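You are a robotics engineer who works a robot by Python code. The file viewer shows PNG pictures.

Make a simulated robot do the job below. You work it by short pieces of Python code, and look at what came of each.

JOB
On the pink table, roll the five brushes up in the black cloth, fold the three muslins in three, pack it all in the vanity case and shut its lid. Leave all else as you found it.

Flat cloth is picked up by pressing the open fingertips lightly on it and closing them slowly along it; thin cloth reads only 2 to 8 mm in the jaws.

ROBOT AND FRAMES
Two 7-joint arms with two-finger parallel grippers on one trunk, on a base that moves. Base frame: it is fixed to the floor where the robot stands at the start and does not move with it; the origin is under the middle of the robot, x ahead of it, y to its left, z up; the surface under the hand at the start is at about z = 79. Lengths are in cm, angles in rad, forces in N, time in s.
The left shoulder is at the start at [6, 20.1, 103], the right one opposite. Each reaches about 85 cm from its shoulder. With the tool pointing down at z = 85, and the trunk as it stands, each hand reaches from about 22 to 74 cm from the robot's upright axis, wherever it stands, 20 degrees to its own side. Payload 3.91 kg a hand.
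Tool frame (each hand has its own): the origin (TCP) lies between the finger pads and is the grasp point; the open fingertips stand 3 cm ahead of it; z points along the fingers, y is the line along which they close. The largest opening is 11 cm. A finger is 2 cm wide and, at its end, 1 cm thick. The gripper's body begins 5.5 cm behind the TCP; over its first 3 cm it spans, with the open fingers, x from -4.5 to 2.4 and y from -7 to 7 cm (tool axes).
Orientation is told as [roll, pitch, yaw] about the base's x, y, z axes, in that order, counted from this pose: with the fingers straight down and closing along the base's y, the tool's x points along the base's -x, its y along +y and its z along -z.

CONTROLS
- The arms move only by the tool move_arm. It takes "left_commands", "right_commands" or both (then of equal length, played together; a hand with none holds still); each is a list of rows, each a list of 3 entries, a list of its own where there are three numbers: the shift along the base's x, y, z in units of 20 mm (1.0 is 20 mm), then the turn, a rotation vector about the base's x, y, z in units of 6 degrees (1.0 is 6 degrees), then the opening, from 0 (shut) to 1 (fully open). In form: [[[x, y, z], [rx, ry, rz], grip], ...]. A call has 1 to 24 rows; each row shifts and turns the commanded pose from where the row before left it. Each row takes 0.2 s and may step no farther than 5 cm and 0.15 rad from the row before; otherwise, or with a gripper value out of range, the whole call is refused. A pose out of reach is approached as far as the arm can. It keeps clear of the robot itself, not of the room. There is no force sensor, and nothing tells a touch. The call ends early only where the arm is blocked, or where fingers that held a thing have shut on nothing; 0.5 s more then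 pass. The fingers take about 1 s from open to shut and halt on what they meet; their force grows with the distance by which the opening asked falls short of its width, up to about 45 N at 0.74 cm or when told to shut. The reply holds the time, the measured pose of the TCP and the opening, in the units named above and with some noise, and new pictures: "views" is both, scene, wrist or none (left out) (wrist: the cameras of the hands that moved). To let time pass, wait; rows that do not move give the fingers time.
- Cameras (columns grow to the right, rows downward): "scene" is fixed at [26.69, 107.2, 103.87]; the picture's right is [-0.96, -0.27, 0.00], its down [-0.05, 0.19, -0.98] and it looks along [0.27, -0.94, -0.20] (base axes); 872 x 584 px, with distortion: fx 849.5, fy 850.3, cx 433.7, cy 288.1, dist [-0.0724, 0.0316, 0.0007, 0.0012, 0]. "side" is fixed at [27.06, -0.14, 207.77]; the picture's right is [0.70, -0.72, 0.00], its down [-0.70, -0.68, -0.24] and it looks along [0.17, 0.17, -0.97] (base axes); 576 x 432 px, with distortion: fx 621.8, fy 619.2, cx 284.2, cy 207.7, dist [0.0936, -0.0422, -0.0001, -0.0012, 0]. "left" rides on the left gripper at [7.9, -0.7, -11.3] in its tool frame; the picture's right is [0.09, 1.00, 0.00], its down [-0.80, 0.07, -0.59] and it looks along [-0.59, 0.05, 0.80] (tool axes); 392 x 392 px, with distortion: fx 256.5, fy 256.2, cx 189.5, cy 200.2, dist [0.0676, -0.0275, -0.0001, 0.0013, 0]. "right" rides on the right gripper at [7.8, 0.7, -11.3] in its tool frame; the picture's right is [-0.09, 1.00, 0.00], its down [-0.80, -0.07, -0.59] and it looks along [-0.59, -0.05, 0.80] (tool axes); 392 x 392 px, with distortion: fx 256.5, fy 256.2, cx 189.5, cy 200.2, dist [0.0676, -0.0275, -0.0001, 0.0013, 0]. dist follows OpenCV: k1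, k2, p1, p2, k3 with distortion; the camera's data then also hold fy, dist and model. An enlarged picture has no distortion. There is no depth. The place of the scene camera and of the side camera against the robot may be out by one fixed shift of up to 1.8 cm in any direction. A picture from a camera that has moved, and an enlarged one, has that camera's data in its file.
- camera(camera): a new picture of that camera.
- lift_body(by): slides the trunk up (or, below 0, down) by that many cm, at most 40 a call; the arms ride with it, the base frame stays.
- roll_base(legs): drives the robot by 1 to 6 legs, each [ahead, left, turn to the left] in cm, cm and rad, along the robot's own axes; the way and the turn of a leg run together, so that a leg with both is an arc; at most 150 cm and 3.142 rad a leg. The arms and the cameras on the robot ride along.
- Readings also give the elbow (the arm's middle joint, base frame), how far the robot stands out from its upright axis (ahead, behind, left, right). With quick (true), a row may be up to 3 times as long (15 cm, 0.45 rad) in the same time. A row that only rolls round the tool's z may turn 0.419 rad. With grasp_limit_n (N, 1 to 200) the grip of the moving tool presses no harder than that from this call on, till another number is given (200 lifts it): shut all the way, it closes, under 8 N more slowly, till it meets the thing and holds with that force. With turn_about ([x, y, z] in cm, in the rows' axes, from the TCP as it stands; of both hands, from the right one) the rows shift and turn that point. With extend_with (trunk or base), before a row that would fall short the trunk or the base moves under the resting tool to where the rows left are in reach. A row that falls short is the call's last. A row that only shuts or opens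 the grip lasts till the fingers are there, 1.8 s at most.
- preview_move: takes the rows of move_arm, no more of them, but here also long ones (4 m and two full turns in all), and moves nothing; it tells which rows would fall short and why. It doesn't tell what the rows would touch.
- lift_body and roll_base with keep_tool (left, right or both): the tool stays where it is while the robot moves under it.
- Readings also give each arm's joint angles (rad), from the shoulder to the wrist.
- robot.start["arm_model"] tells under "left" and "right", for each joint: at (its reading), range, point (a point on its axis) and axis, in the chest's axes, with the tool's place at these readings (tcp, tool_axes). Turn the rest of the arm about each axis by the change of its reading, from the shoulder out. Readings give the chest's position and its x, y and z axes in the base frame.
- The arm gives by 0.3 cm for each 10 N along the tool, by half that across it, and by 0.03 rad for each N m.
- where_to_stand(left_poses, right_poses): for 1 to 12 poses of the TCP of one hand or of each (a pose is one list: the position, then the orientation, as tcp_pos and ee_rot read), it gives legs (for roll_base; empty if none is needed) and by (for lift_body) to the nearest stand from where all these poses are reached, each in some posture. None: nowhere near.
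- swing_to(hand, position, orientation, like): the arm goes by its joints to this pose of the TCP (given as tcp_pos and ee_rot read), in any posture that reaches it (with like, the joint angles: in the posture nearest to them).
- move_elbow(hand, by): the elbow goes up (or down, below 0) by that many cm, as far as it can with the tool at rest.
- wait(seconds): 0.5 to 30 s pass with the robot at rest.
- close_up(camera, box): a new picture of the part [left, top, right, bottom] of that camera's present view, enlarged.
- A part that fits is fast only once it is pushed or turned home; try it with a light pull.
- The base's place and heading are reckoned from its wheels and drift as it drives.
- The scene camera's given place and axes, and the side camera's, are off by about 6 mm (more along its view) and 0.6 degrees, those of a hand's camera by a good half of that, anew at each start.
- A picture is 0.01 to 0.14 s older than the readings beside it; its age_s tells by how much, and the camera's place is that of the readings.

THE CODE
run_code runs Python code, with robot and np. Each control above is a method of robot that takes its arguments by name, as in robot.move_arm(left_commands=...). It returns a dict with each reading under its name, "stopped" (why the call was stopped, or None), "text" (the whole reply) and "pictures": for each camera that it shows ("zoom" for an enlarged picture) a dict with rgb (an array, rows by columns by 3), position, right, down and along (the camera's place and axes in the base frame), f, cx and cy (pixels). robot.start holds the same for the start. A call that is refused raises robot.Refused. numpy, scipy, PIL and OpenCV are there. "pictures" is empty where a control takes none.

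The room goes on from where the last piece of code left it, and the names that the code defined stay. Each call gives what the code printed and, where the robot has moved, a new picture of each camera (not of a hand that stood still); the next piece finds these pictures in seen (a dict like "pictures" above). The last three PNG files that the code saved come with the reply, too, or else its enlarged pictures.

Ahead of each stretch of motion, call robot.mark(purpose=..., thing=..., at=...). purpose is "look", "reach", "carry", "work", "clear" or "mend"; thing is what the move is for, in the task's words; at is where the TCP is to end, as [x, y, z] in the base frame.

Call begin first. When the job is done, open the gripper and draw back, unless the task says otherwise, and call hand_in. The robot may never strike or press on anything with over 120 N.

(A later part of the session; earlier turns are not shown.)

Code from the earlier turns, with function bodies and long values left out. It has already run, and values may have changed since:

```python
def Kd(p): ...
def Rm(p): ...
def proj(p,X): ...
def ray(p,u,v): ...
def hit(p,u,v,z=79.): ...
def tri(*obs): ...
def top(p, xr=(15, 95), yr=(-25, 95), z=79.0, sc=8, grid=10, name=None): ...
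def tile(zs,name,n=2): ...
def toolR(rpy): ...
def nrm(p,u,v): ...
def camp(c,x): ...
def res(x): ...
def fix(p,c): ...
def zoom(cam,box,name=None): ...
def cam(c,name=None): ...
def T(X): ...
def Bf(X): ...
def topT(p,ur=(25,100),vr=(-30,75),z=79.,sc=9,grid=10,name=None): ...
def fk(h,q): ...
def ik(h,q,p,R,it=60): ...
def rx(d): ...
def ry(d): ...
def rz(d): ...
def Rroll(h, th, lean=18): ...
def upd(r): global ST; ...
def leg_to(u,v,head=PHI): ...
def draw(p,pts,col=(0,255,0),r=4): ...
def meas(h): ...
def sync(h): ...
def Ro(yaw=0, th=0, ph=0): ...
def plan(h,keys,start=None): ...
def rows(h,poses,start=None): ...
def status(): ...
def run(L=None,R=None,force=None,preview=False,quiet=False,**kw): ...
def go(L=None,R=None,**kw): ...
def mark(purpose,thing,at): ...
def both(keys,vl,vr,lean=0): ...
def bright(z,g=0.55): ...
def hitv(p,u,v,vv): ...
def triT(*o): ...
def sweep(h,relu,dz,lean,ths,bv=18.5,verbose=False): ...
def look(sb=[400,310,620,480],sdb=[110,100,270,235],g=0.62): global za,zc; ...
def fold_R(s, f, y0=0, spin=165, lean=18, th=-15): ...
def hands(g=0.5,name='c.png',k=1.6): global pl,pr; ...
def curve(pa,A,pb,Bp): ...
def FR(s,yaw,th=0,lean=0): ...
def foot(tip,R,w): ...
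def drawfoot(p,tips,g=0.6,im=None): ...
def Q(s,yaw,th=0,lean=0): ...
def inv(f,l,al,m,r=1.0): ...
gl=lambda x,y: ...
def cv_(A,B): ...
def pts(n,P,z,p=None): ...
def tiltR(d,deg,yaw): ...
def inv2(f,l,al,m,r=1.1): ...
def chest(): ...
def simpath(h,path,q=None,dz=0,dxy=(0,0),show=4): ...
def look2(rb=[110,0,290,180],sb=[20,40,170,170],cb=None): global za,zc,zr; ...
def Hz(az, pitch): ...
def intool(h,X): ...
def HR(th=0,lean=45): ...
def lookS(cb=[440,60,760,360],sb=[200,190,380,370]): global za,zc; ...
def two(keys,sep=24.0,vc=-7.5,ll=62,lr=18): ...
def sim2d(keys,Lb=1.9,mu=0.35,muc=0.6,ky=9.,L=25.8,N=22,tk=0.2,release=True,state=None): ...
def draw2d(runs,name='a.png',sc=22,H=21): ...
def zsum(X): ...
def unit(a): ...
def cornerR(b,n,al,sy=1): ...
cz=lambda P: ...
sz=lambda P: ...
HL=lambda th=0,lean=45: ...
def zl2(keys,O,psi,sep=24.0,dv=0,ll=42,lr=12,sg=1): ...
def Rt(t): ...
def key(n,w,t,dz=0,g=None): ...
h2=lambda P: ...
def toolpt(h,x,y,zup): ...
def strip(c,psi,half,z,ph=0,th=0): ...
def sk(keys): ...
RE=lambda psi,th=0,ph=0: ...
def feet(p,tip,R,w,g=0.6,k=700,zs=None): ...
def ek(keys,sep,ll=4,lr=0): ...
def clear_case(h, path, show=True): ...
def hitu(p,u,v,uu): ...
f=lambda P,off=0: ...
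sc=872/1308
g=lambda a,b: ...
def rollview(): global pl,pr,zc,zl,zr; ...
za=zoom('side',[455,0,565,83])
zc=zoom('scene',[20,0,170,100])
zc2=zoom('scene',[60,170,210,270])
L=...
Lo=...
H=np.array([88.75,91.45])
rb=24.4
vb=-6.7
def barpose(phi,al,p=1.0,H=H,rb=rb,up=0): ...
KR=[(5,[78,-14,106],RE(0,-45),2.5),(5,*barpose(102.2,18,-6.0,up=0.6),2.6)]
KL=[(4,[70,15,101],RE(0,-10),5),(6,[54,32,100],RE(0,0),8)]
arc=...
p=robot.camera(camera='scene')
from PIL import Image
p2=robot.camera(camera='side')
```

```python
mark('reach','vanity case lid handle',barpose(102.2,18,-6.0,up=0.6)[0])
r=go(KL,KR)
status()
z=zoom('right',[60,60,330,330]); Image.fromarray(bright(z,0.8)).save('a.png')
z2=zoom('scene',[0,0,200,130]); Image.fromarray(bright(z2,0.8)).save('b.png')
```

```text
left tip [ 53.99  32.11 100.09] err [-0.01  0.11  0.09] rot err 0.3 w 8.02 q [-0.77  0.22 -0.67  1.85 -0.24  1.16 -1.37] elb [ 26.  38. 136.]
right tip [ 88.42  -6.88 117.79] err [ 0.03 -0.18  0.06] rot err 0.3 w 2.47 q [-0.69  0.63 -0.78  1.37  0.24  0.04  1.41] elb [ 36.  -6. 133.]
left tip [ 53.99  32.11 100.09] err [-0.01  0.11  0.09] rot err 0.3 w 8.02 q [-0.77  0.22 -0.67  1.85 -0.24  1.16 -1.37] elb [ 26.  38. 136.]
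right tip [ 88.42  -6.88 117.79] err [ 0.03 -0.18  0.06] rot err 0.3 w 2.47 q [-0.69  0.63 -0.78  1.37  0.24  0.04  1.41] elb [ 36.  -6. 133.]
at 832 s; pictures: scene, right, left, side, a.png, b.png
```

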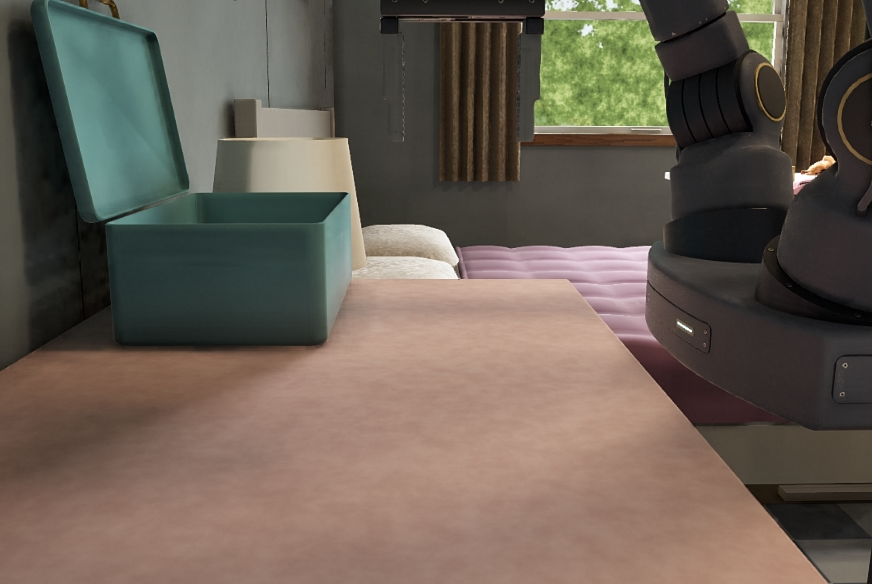

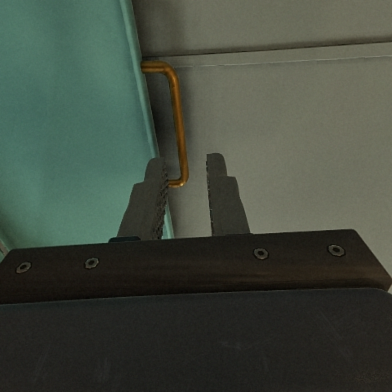

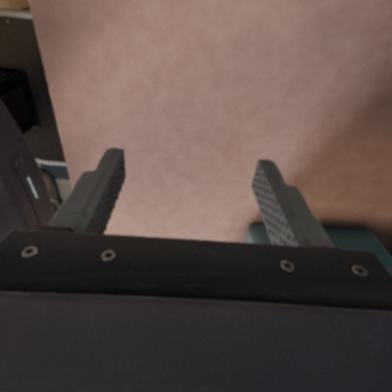

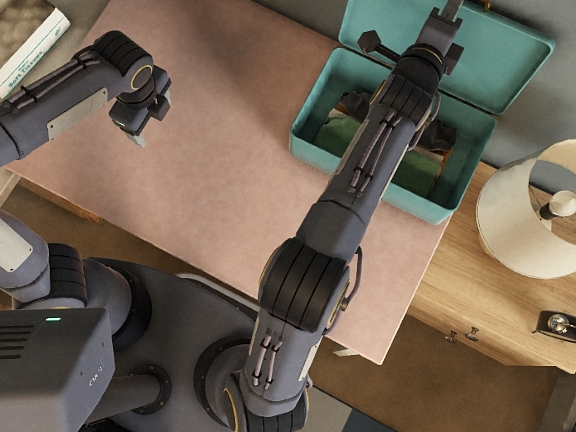

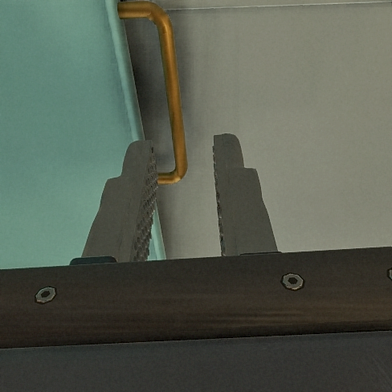

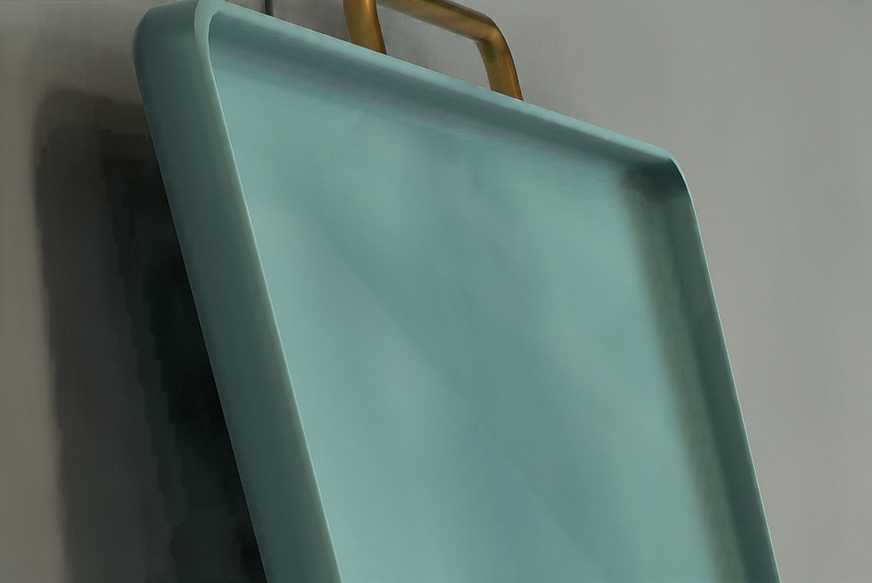

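```python
zz=zoom('right',[120,45,260,205])
im=Image.fromarray(bright(zz,0.8)); print(im.size)
im.resize((im.size[0]*2,im.size[1]*2),Image.BICUBIC).save('a.png')
for P in ([93.9,-2.2,115.3],[93.9,-11.2,115.3],[93.9,-6.7,115.3],[92.7,-6.7,112.95],[94.4,-6.7,112.6]):
    print(P,np.round(np.array(proj(zz,P))*2,1))
```

```text
(392, 392)
[93.9, -2.2, 115.3] [[ 384.1 1377.7]]
[93.9, -11.2, 115.3] [[ 384.2 1634.5]]
[93.9, -6.7, 115.3] [[ 384.2 1512.4]]
[92.7, -6.7, 112.95] [[ 280.5 1526.6]]
[94.4, -6.7, 112.6] [[ 293.4 1467. ]]
at 832 s; pictures: a.png
```

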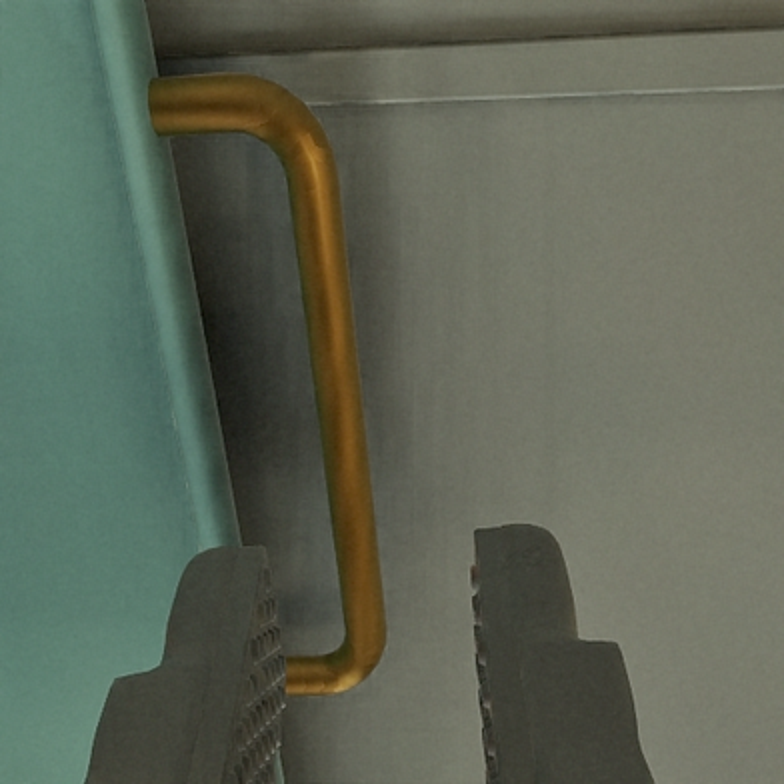

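```python
for P in ([93.9,-2.2,115.3],[93.9,-11.2,115.3],[93.9,-6.7,115.3],[92.7,-6.7,112.95],[94.4,-6.7,112.6]):
    print(P,np.round(np.array(proj(zz,Bf(P)))*2,1))
a=np.radians(18); d=np.array([np.cos(a),0,-np.sin(a)]); upv=np.array([np.sin(a),0,np.cos(a)])
tip=np.array([88.42,-6.88,117.79])
def show(name,px,uu):
    X=hitu(zz,px[0]/2,px[1]/2,uu); print(name,uu,X.round(2),'along %.2f up %.2f'%((X-tip)@d,(X-tip)@upv))
for uu in (93.4,93.9,94.4):
    show('post L',(220,103),uu-0.2); show('post R',(305,676),uu-0.2)
    show('bar mid',(340,400),uu); show('bar lo',(321,400),uu); show('bar hi',(361,400),uu)
    show('rim back',(215,400),uu+0.6); show('rim front',(178,400),uu-1.1)
# fingertips
for nm,px in (('lower tip inner',(265,547)),('lower tip outer',(195,555)),('upper tip inner',(475,529))):
    o,rr=ray(zz,px[0]/2,px[1]/2); o=T(o); rr=T(rr); X=o+rr*((tip-o)@d)/(rr@d); print(nm,X.round(2),'up %.2f'%((X-tip)@upv))
```

```text
[93.9, -2.2, 115.3] [[310.1 120.2]]
[93.9, -11.2, 115.3] [[371.2 650.8]]
[93.9, -6.7, 115.3] [[344.5 419.1]]
[92.7, -6.7, 112.95] [[185.3 443. ]]
[94.4, -6.7, 112.6] [[208.3 402.4]]
post L 93.2 [ 93.2   -1.81 114.26] along 5.64 up -1.88
post R 93.2 [ 93.2  -11.43 114.21] along 5.65 up -1.93
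bar mid 93.4 [ 93.4   -6.17 115.46] along 5.46 up -0.67
bar lo 93.4 [ 93.4   -6.18 115.14] along 5.56 up -0.98
bar hi 93.4 [ 93.4   -6.16 115.82] along 5.35 up -0.34
rim back 94.0 [ 94.    -6.49 112.95] along 6.80 up -2.88
rim front 92.30000000000001 [ 92.3   -5.81 113.19] along 5.11 up -3.17
post L 93.7 [ 93.7   -1.89 114.02] along 6.19 up -1.95
post R 93.7 [ 93.7  -11.78 113.97] along 6.20 up -2.00
bar mid 93.9 [ 93.9   -6.37 115.26] along 5.99 up -0.71
bar lo 93.9 [ 93.9   -6.39 114.93] along 6.10 up -1.03
bar hi 93.9 [ 93.9   -6.36 115.63] along 5.88 up -0.36
rim back 94.5 [ 94.5   -6.69 112.69] along 7.36 up -2.97
rim front 92.80000000000001 [ 92.8   -6.01 112.91] along 5.67 up -3.28
post L 94.2 [ 94.2   -1.98 113.79] along 6.73 up -2.02
post R 94.2 [ 94.2  -12.13 113.74] along 6.75 up -2.07
bar mid 94.4 [ 94.4   -6.58 115.06] along 6.53 up -0.75
bar lo 94.4 [ 94.4   -6.59 114.72] along 6.64 up -1.07
bar hi 94.4 [ 94.4   -6.57 115.44] along 6.41 up -0.39
rim back 95.0 [ 95.    -6.9  112.43] along 7.92 up -3.07
rim front 93.30000000000001 [ 93.3   -6.22 112.64] along 6.23 up -3.39
lower tip inner [ 87.97  -5.88 116.42] up -1.44
lower tip outer [ 87.7   -5.91 115.58] up -2.33
upper tip inner [ 88.78  -5.88 118.9 ] up 1.17
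at 832 s; pictures: none, as the robot has not moved
```

```python
for uu in (95.5,96,96.5,97,98,99):
    print(uu,'R white',hitu(zz,500/2,97/2,uu).round(2),'R edge',hitu(zz,500/2,43/2,uu).round(2),'scene',hitu(z2,268,6,uu).round(2))
z3=zoom('scene',[0,190,240,390]); Image.fromarray(bright(z3,0.55)).save('a.png')
z4=zoom('side',[400,0,576,170]); Image.fromarray(bright(z4,0.7)).save('b.png')
```

```text
95.5 R white [ 95.5   -2.28 117.72] R edge [ 95.5   -1.57 117.74] scene [ 95.5   -0.07 114.48]
96 R white [ 96.    -2.37 117.59] R edge [ 96.    -1.64 117.62] scene [ 96.    -1.28 114.64]
96.5 R white [ 96.5   -2.45 117.47] R edge [ 96.5   -1.71 117.5 ] scene [ 96.5   -2.48 114.81]
97 R white [ 97.    -2.54 117.34] R edge [ 97.    -1.78 117.37] scene [ 97.    -3.69 114.97]
98 R white [ 98.    -2.72 117.09] R edge [ 98.    -1.93 117.12] scene [ 98.    -6.1  115.29]
99 R white [ 99.    -2.89 116.84] R edge [ 99.    -2.07 116.87] scene [ 99.    -8.51 115.62]
at 832 s; pictures: a.png, b.png
```

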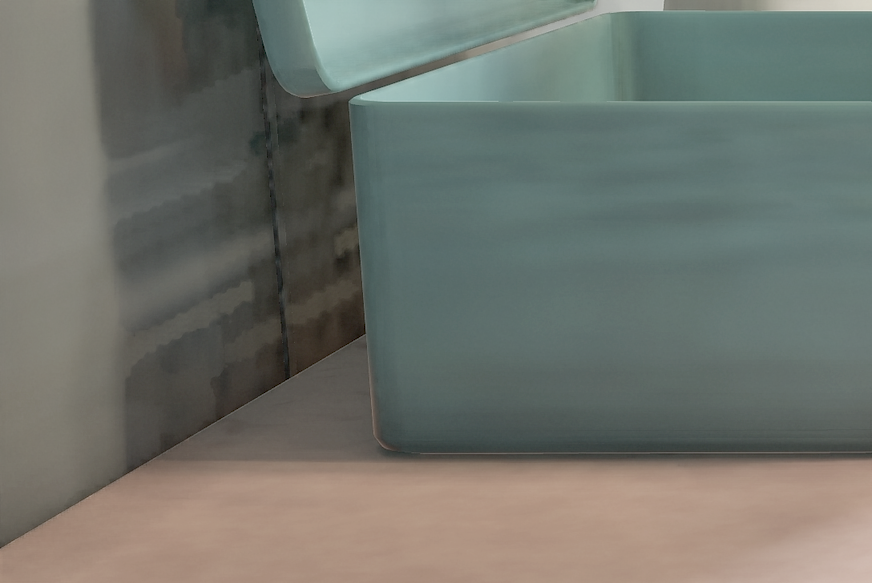

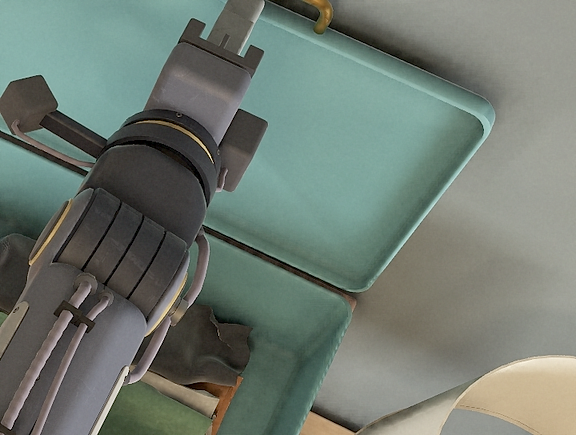

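```python
mark('reach','vanity case lid handle',barpose(102.2,18,0.9,up=0.6)[0])
go(None,[(2,*barpose(102.2,18,-1.8,up=0.6),2.6),(3,*barpose(102.2,18,0.9,up=0.6),2.6)])
zz=zoom('right',[120,90,260,230])
im=Image.fromarray(bright(zz,0.8)); im.resize((784,784),Image.BICUBIC).save('a.png')
tip=np.array(meas('right')[0]) if False else None
z2=zoom('scene',[0,0,200,130]); Image.fromarray(bright(z2,0.8)).save('b.png')
```

```text
left tip [ 53.98  32.11 100.1 ] err [-0.02  0.11  0.1 ] rot err 0.3 w 8.02 q [-0.77  0.22 -0.67  1.85 -0.24  1.16 -1.36] elb [ 26.  38. 136.]
right tip [ 94.94  -6.97 115.62] err [-0.01 -0.27  0.03] rot err 0.3 w 2.47 q [-0.49  0.8  -0.66  1.09  0.28  0.11  1.4 ] elb [ 42.  -6. 129.]
at 833 s; pictures: scene, right, side, a.png, b.png
```

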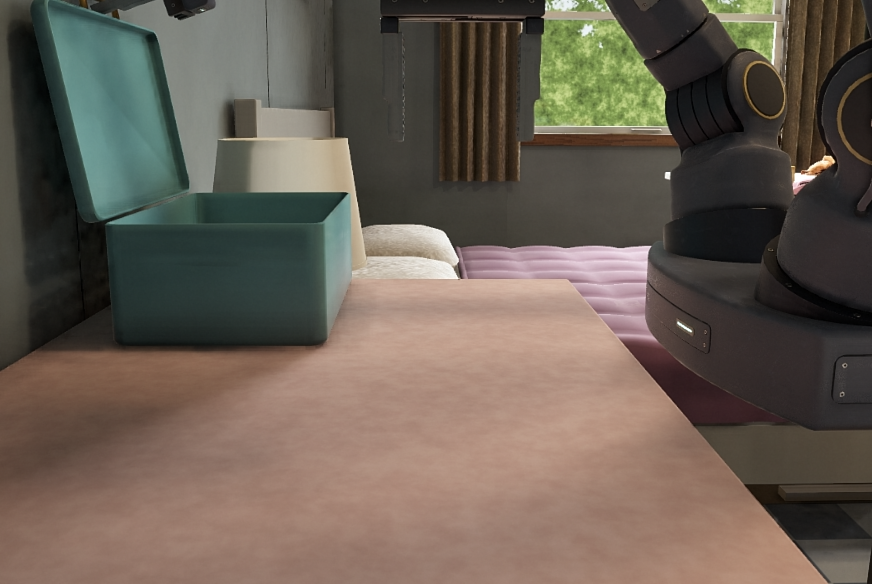

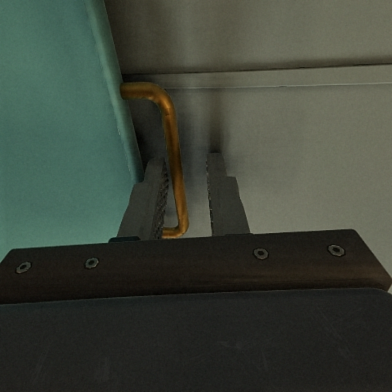

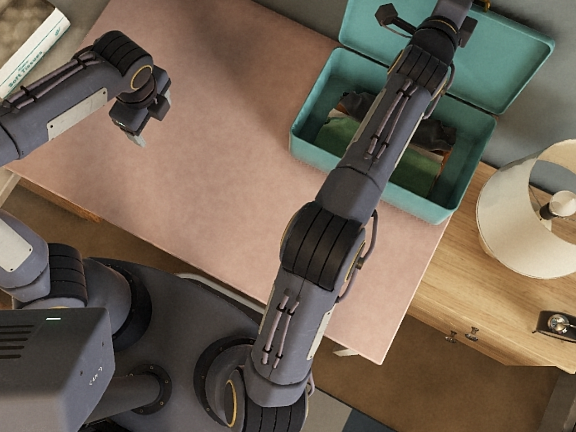

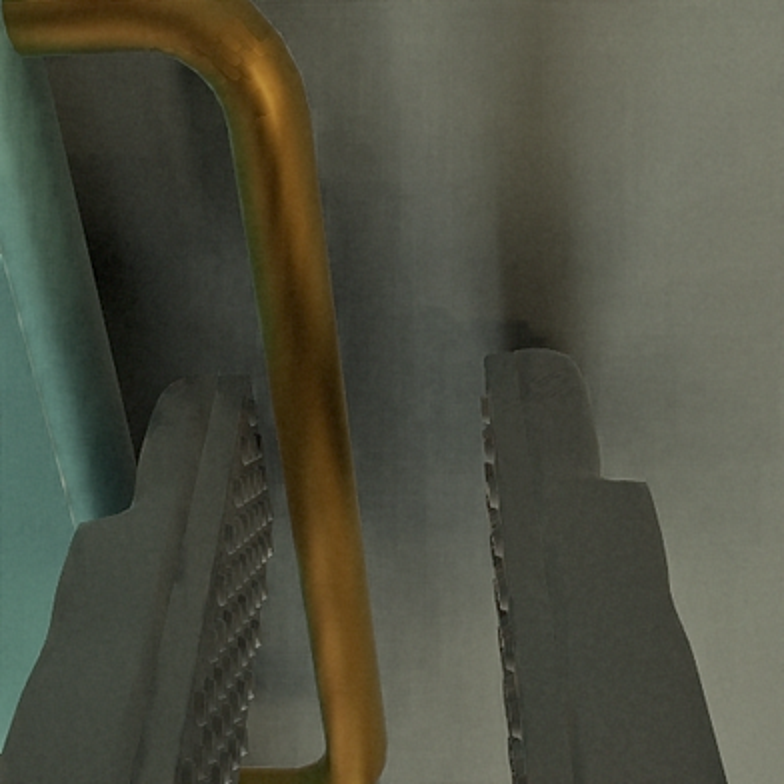

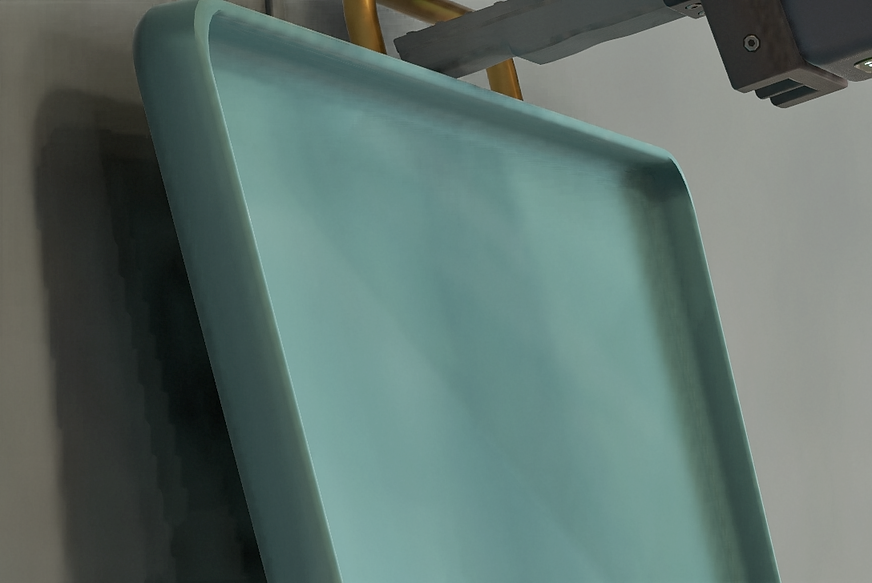

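```python
tip=np.array([94.94,-6.97,115.62])
for uu in (93.2,93.7,94.2):
    show('post L',(100,20),uu)
    show('bar',(312,430),uu+0.2)
zf=zoom('right',[110,70,260,250]); Image.fromarray(bright(zf,0.8)).resize((784,784),Image.BICUBIC).save('a.png')
for P in ([93.9,-1.9,115.3],[93.9,-11.7,115.3],[93.6,-1.9,114.0],[93.6,-11.7,114.0]):
    print(P,np.round(np.array(proj(zf,Bf(P)))*2,1))
```

```text
post L 93.2 [ 93.2   -1.87 114.01] along -1.16 up -2.07
bar 93.4 [ 93.4   -5.94 115.38] along -1.39 up -0.71
post L 93.7 [ 93.7   -2.01 113.72] along -0.59 up -2.19
bar 93.9 [ 93.9   -6.25 115.16] along -0.85 up -0.76
post L 94.2 [ 94.2   -2.14 113.44] along -0.03 up -2.31
bar 94.4 [ 94.4   -6.55 114.93] along -0.30 up -0.82
[93.9, -1.9, 115.3] [[316.2  83.8]]
[93.9, -11.7, 115.3] [[399.7 711.4]]
[93.6, -1.9, 114.0] [[201.2  92.4]]
[93.6, -11.7, 114.0] [[319.9 712. ]]
at 833 s; pictures: a.png
```

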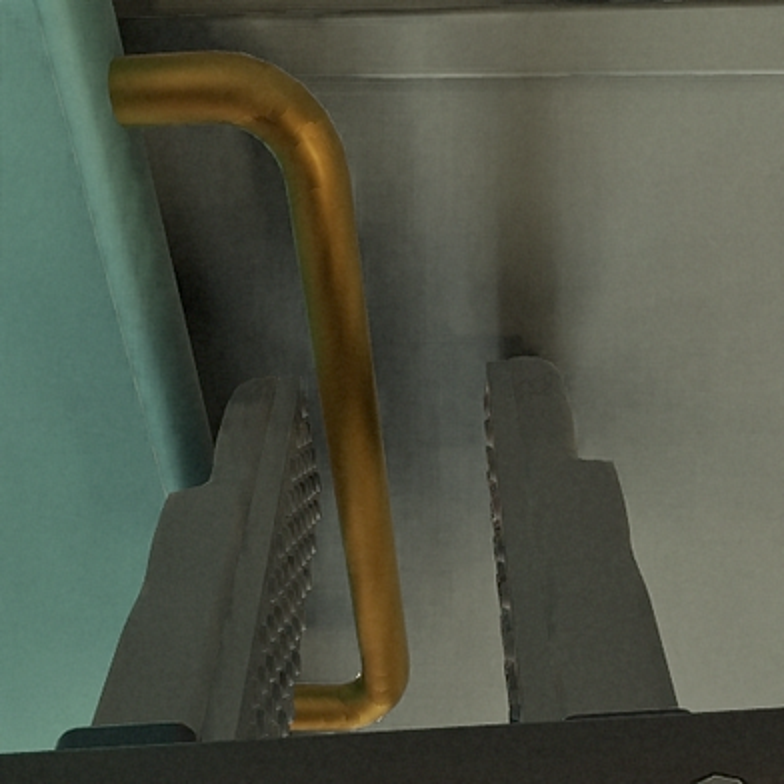

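```python
mark('work','vanity case lid',barpose(2.5,43,0.9)[0])
go(None,[(1,*barpose(102.2,18,0.9,up=0.45),1.8),(1,*barpose(102.2,18,0.9,up=0.2),1.3),(1,*barpose(102.2,18,0.9,up=0.0),1.3),(1,None,None,0)],force=12)
zf=zoom('right',[110,70,260,250]); Image.fromarray(bright(zf,0.8)).resize((784,784),Image.BICUBIC).save('a.png')
z2=zoom('scene',[0,0,200,130]); Image.fromarray(bright(z2,0.8)).save('b.png')
```

```text
left tip [ 54.03  32.11 100.06] err [0.03 0.11 0.06] rot err 0.3 w 8.02 q [-0.77  0.22 -0.67  1.85 -0.24  1.16 -1.36] elb [ 26.  38. 136.]
right tip [ 94.78  -6.92 114.98] err [ 0.02 -0.22 -0.04] rot err 0.5 w 0.77 q [-0.5   0.8  -0.66  1.11  0.28  0.09  1.4 ] elb [ 42.  -6. 129.]
at 836 s; pictures: scene, right, side, a.png, b.png
```

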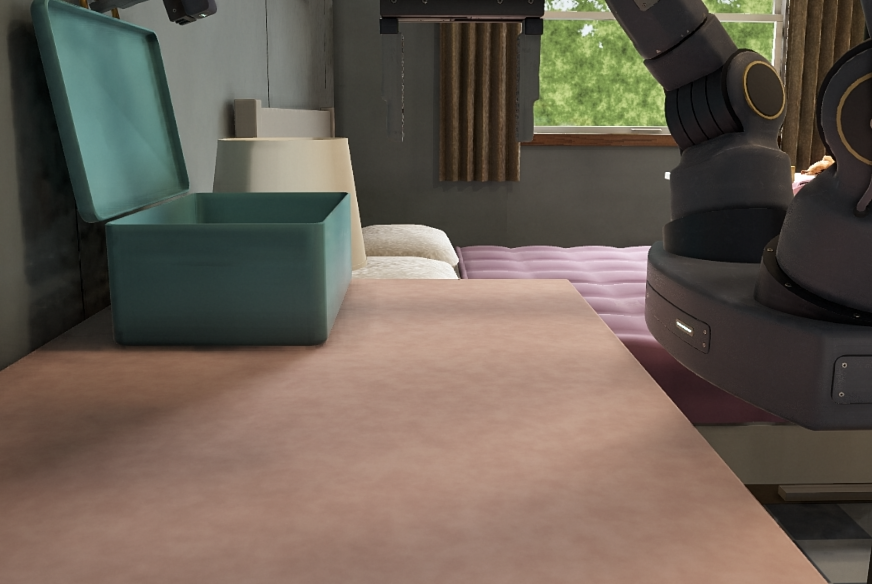

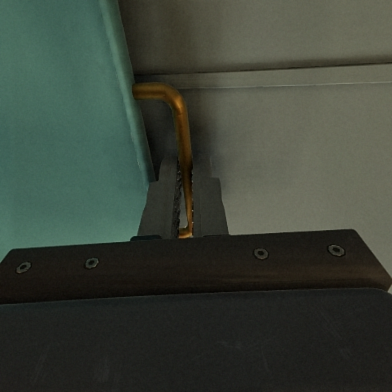

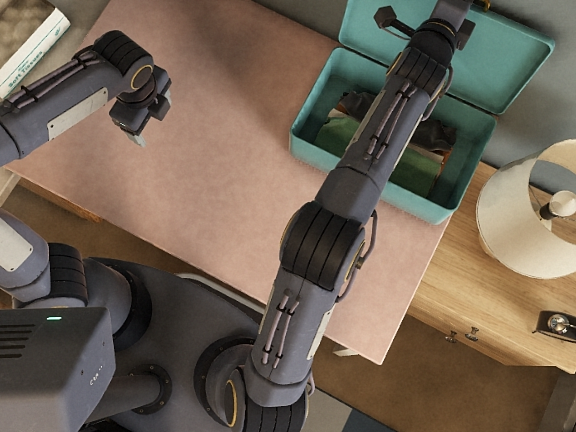

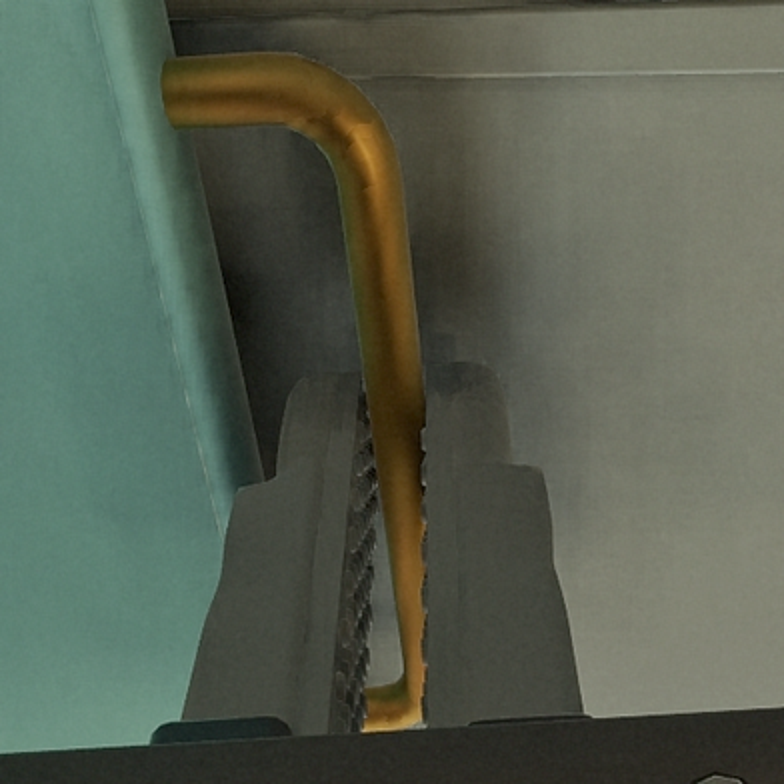

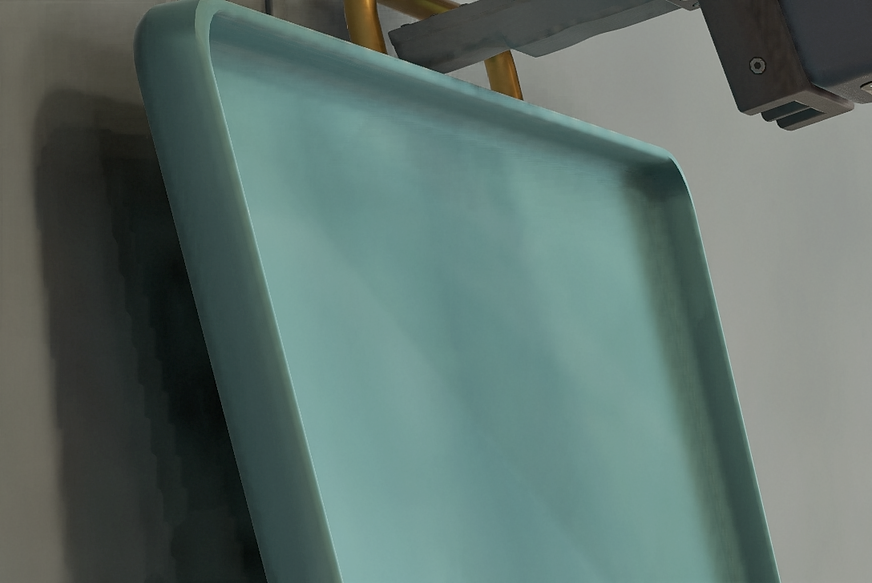

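```python
from scipy.interpolate import PchipInterpolator
_ph=[2,10,20,32,44,56,68,80,92,102.2]; _al=[43,42,39,34,28,22,18,17,17,18]
alf=PchipInterpolator(_ph,_al)
def arc(phs,p=0.9): return [(1,*barpose(ph,float(alf(ph)),p),0) for ph in phs]
go(None,arc([101,99,96,92,88,84,80,76,72,68,64,60,57,55]),force=12)
zf=zoom('right',[90,50,290,250]); Image.fromarray(bright(zf,0.8)).resize((784,784),Image.BICUBIC).save('a.png')
z2=zoom('scene',[60,0,500,360]); Image.fromarray(bright(z2,0.8)).save('b.png')
```

```text
left tip [ 53.92  32.13 100.07] err [-0.08  0.13  0.07] rot err 0.4 w 8.02 q [-0.76  0.23 -0.67  1.85 -0.23  1.16 -1.37] elb [ 26.  38. 136.]
right tip [ 75.28  -6.8  111.95] err [-0.3  -0.1   0.85] rot err 1.3 w 0.77 q [-1.08  0.41 -1.05  1.92  0.35 -0.18  1.26] elb [ 27.  -8. 136.]
at 839 s; pictures: scene, right, side, a.png, b.png
```

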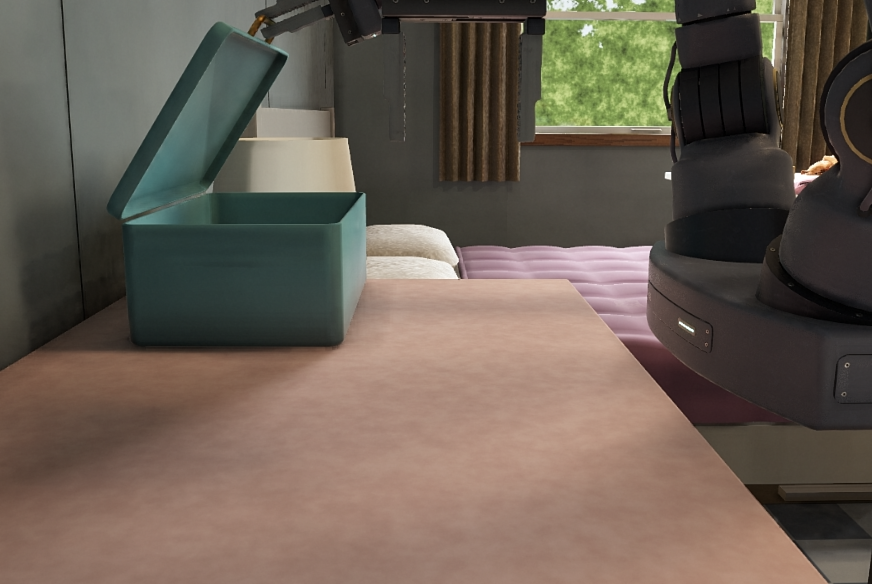

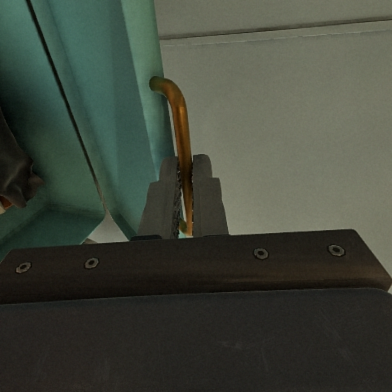

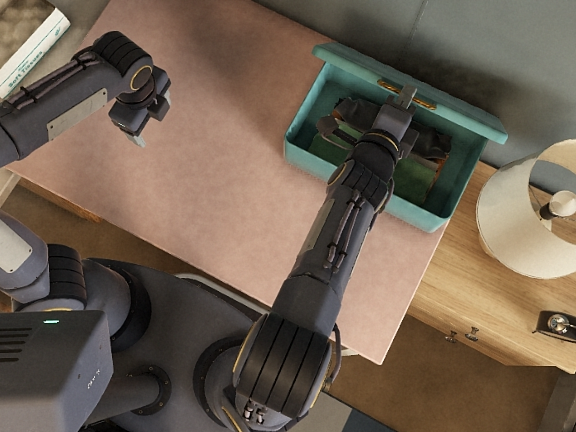

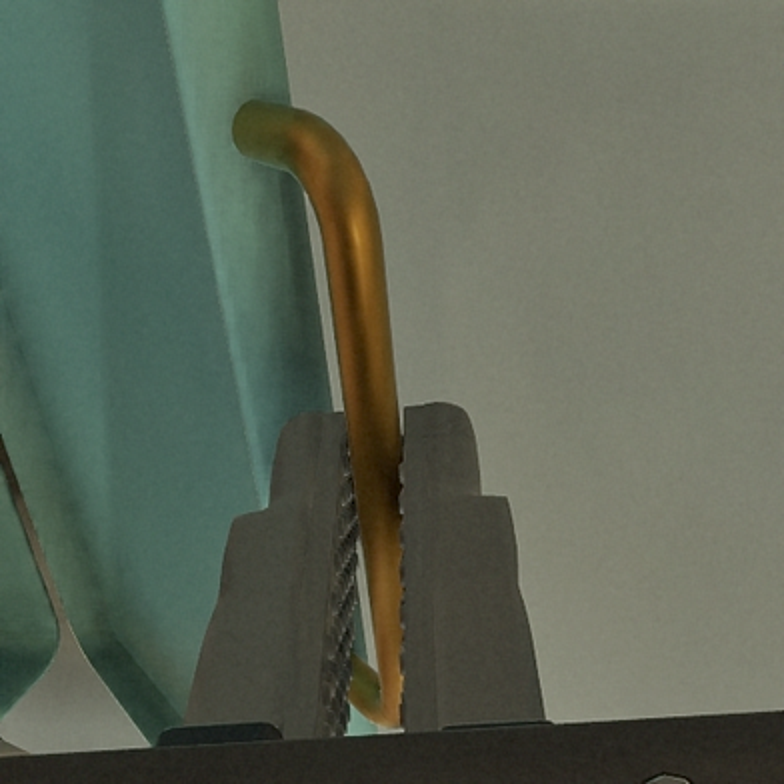

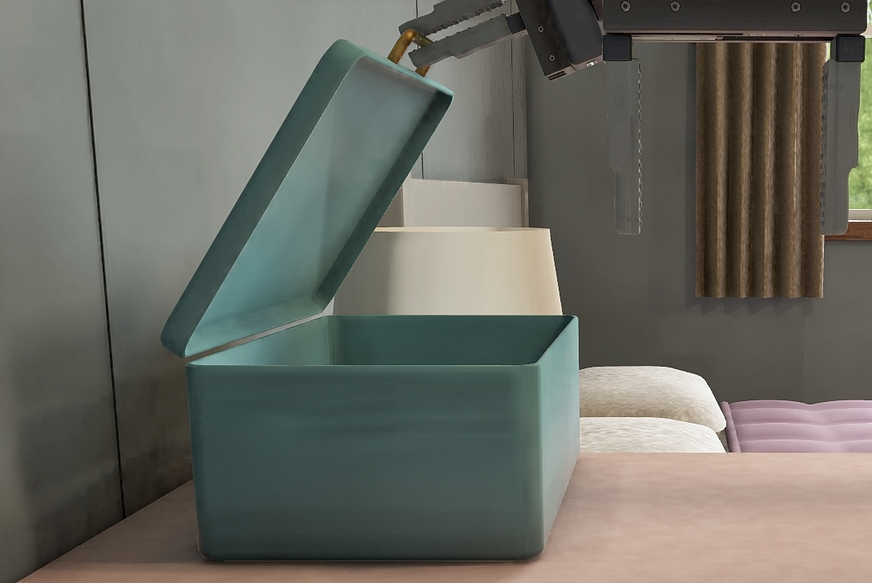

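```python
ps=cam('scene')
old=np.array(Image.open('s.png')).astype(np.float32); new=ps['rgb'].astype(np.float32)
import cv2
def shift(box,search=25):
    l,t,r_,b=box; tp=old[t:b,l:r_]; im=new[t-4:b+4,l-5:r_+search]
    res=cv2.matchTemplate(im,tp,cv2.TM_CCOEFF_NORMED); iy,ix=np.unravel_index(res.argmax(),res.shape)
    a_,b_,c_=res[iy,ix-1],res[iy,ix],res[iy,ix+1]; return ix-5+0.5*(a_-c_)/(a_-2*b_+c_),iy-4,b_
for nm,box,vv in (('near front bottom',(305,325,335,352),10.5),('near back bottom',(105,325,135,352),10.5),('far front top',(335,182,356,205),-23.8)):
    dx,dy,sc=shift(box); cx_,cy_=(box[0]+box[2])/2,(box[1]+box[3])/2
    print(nm,round(dx,2),dy,round(float(sc),2),(hitv(ps,cx_+dx,cy_+dy,vv)-hitv(ps,cx_,cy_,vv)).round(2))
print(meas('right'))
z3=zoom('scene',[90,150,390,360]); Image.fromarray(bright(z3,0.6)).save('a.png')
```

```text
near front bottom 16.48 1 0.99 [-1.67  0.   -0.11]
near back bottom 16.25 1 0.93 [-1.67  0.   -0.1 ]
far front top 9.89 4 0.51 [-1.36  0.   -0.56]
(array([ 75.28,  -6.8 , 111.95]), array([[ 0.01,  0.36,  0.93],
       [ 1.  , -0.  , -0.  ],
       [ 0.  ,  0.93, -0.36]]))
at 839 s; pictures: a.png
```

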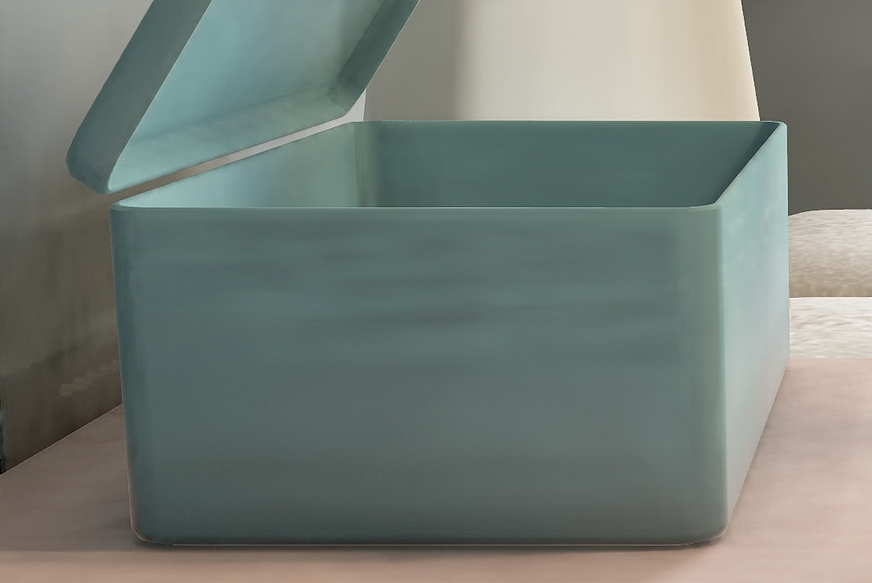

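```python
H2=np.array([86.9,91.45]); rb2=24.28
def arc(phs,p=0.9): return [(1,*barpose(ph,float(alf(ph)),p,H=H2,rb=rb2),0) for ph in phs]
mark('work','vanity case lid',barpose(2.0,43,0.9,H=H2,rb=rb2)[0])
go(None,arc([57.5,55,52,48,44,40,36,32,28,24,20,17,15]),force=12)
zf=zoom('right',[90,50,290,250]); Image.fromarray(bright(zf,0.8)).resize((784,784),Image.BICUBIC).save('a.png')
z2=zoom('scene',[90,90,500,365]); Image.fromarray(bright(z2,0.7)).save('b.png')
```

```text
left tip [ 54.    32.11 100.07] err [0.   0.11 0.07] rot err 0.3 w 8.02 q [-0.77  0.22 -0.67  1.85 -0.24  1.16 -1.37] elb [ 26.  38. 136.]
right tip [64.   -6.86 97.52] err [-0.13 -0.16  0.37] rot err 0.4 w 0.77 q [-1.12  0.39 -1.07  2.28  0.41 -0.18  1.22] elb [ 26.  -9. 136.]
at 842 s; pictures: scene, right, side, a.png, b.png
```

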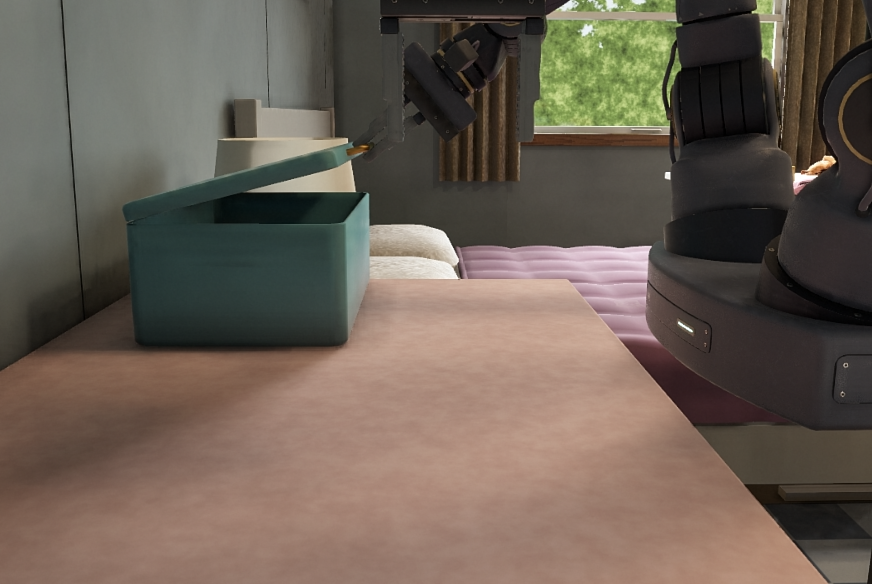

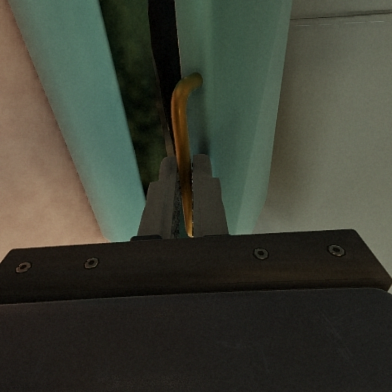

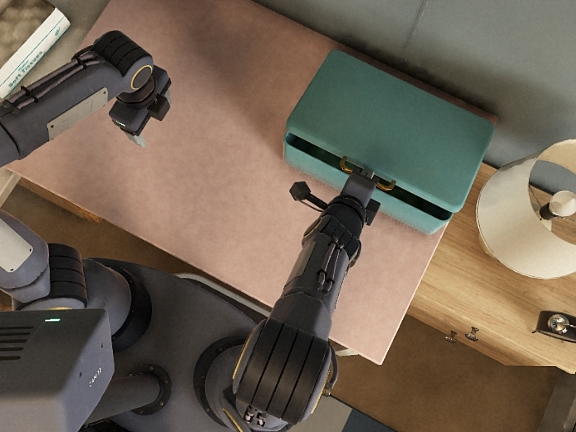

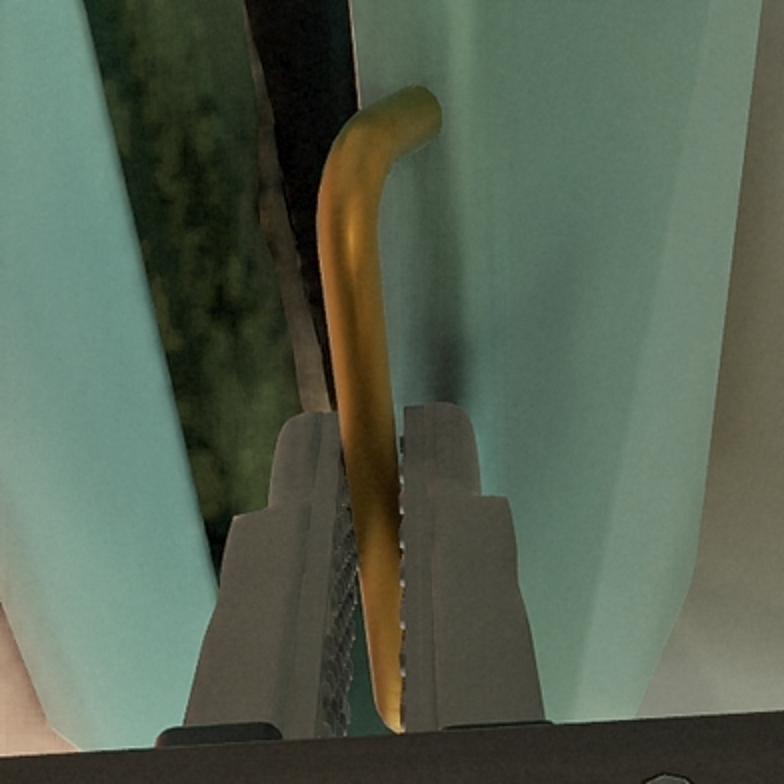

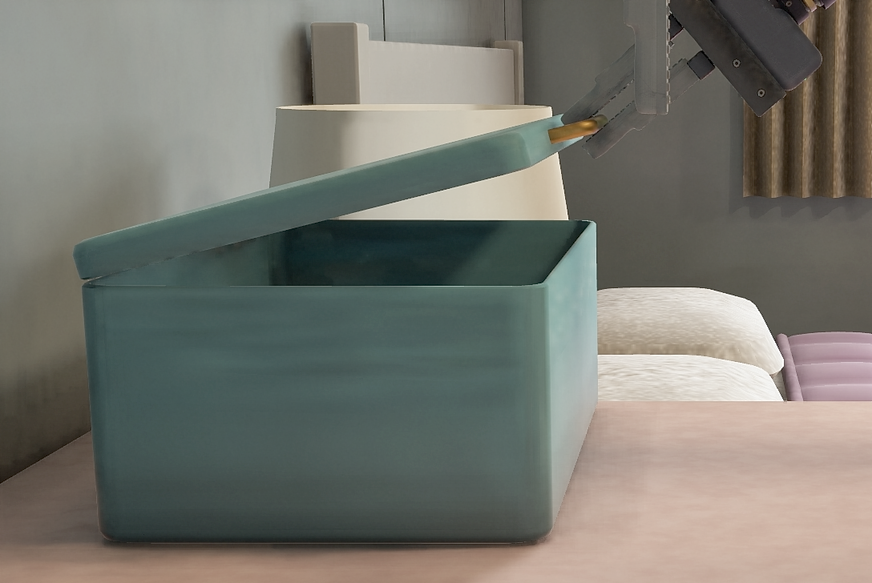

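```python
H2=np.array([86.55,91.45]); rb2=24.1
mark('work','vanity case lid',barpose(1.0,43,0.9,H=H2,rb=rb2)[0])
go(None,arc([13,10.5,8,5.5,3.5,2,1.0]),force=12)
zf=zoom('right',[90,50,290,250]); Image.fromarray(bright(zf,0.8)).resize((784,784),Image.BICUBIC).save('a.png')
z2=zoom('scene',[110,130,420,340]); Image.fromarray(bright(z2,0.7)).save('b.png')
```

```text
left tip [ 54.01  32.13 100.07] err [0.01 0.13 0.07] rot err 0.3 w 8.02 q [-0.77  0.22 -0.67  1.85 -0.24  1.15 -1.37] elb [ 26.  38. 136.]
right tip [63.   -6.81 91.61] err [-0.11 -0.11  0.35] rot err 0.5 w 0.77 q [-0.79  0.49 -0.76  2.33  0.24 -0.36  1.39] elb [ 31.  -9. 135.]
at 844 s; pictures: scene, right, side, a.png, b.png
```

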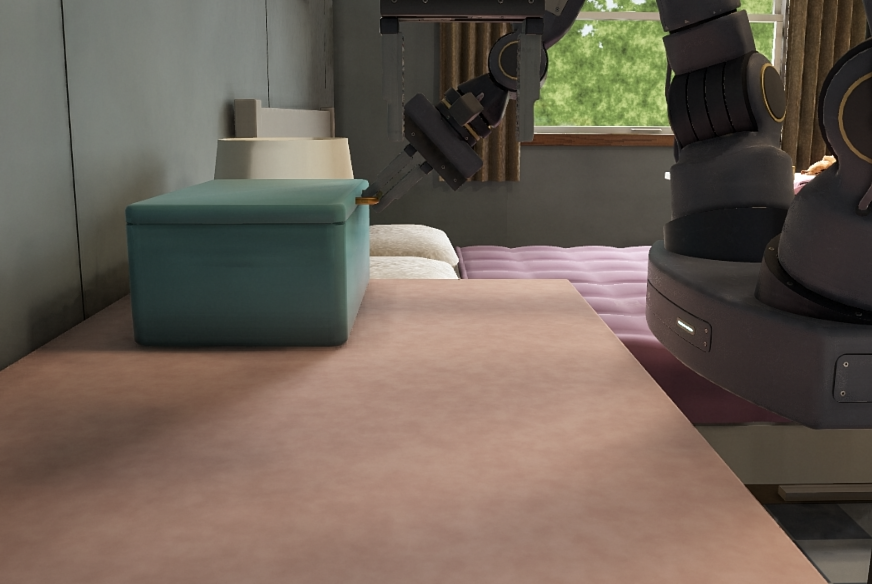

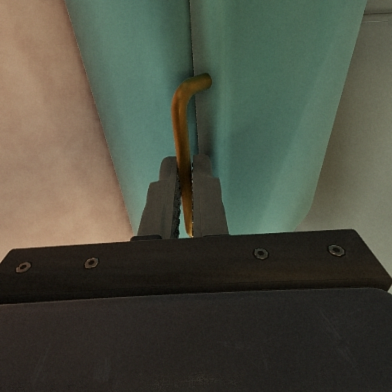

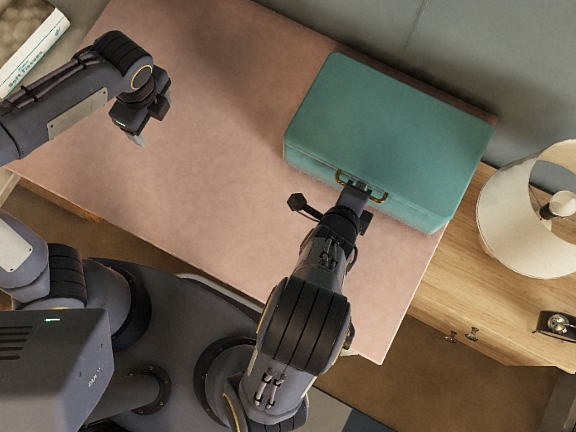

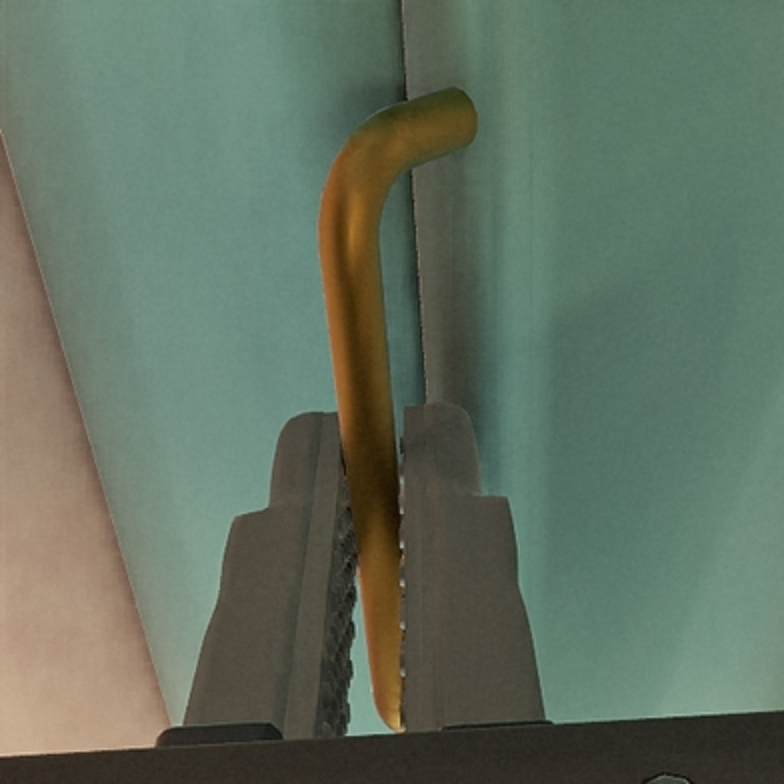

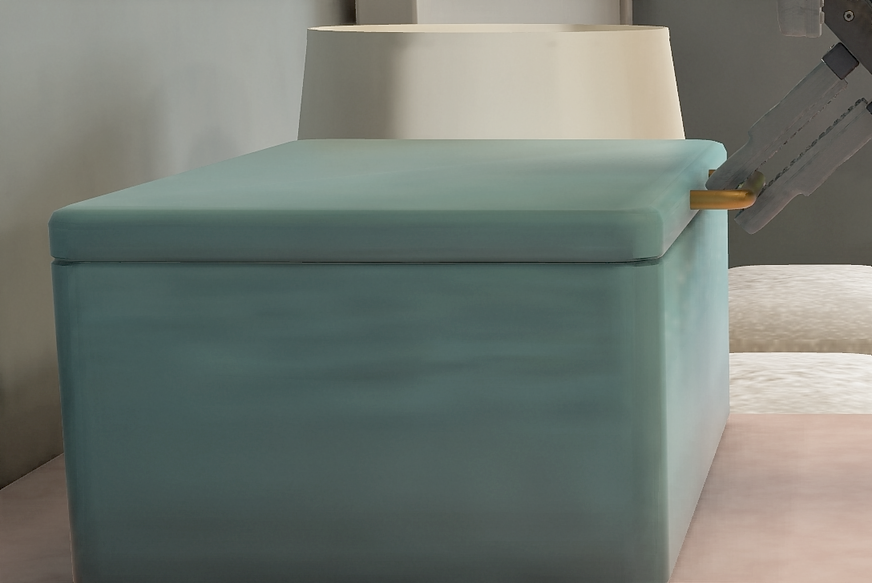

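```python
t0,R0=barpose(1.0,43,0.9,H=H2,rb=rb2); t0=np.array(t0)
dd=np.array([np.cos(np.radians(43)),0,-np.sin(np.radians(43))])
end=[53,-10,101]
mark('clear','vanity case lid',end)
go(None,[(1,None,None,1.6),(2,list(t0-2.5*dd+[0,0,0.15]),None,1.6),(4,end,RE(0,-35),8)],force=200)
z2=zoom('scene',[110,130,420,360]); Image.fromarray(bright(z2,0.7)).save('b.png')
z4=zoom('side',[260,20,540,260]); Image.fromarray(bright(z4,0.8)).save('a.png')
```

```text
left tip [ 53.99  32.13 100.06] err [-0.01  0.13  0.06] rot err 0.3 w 8.02 q [-0.76  0.23 -0.67  1.85 -0.23  1.15 -1.37] elb [ 26.  38. 136.]
right tip [ 52.92 -10.1  101.21] err [-0.08 -0.1   0.21] rot err 0.5 w 7.95 q [-1.99  0.56 -2.11  2.34  0.46  0.47  1.09] elb [ 13.  -3. 136.]
at 846 s; pictures: scene, right, side, b.png, a.png
```

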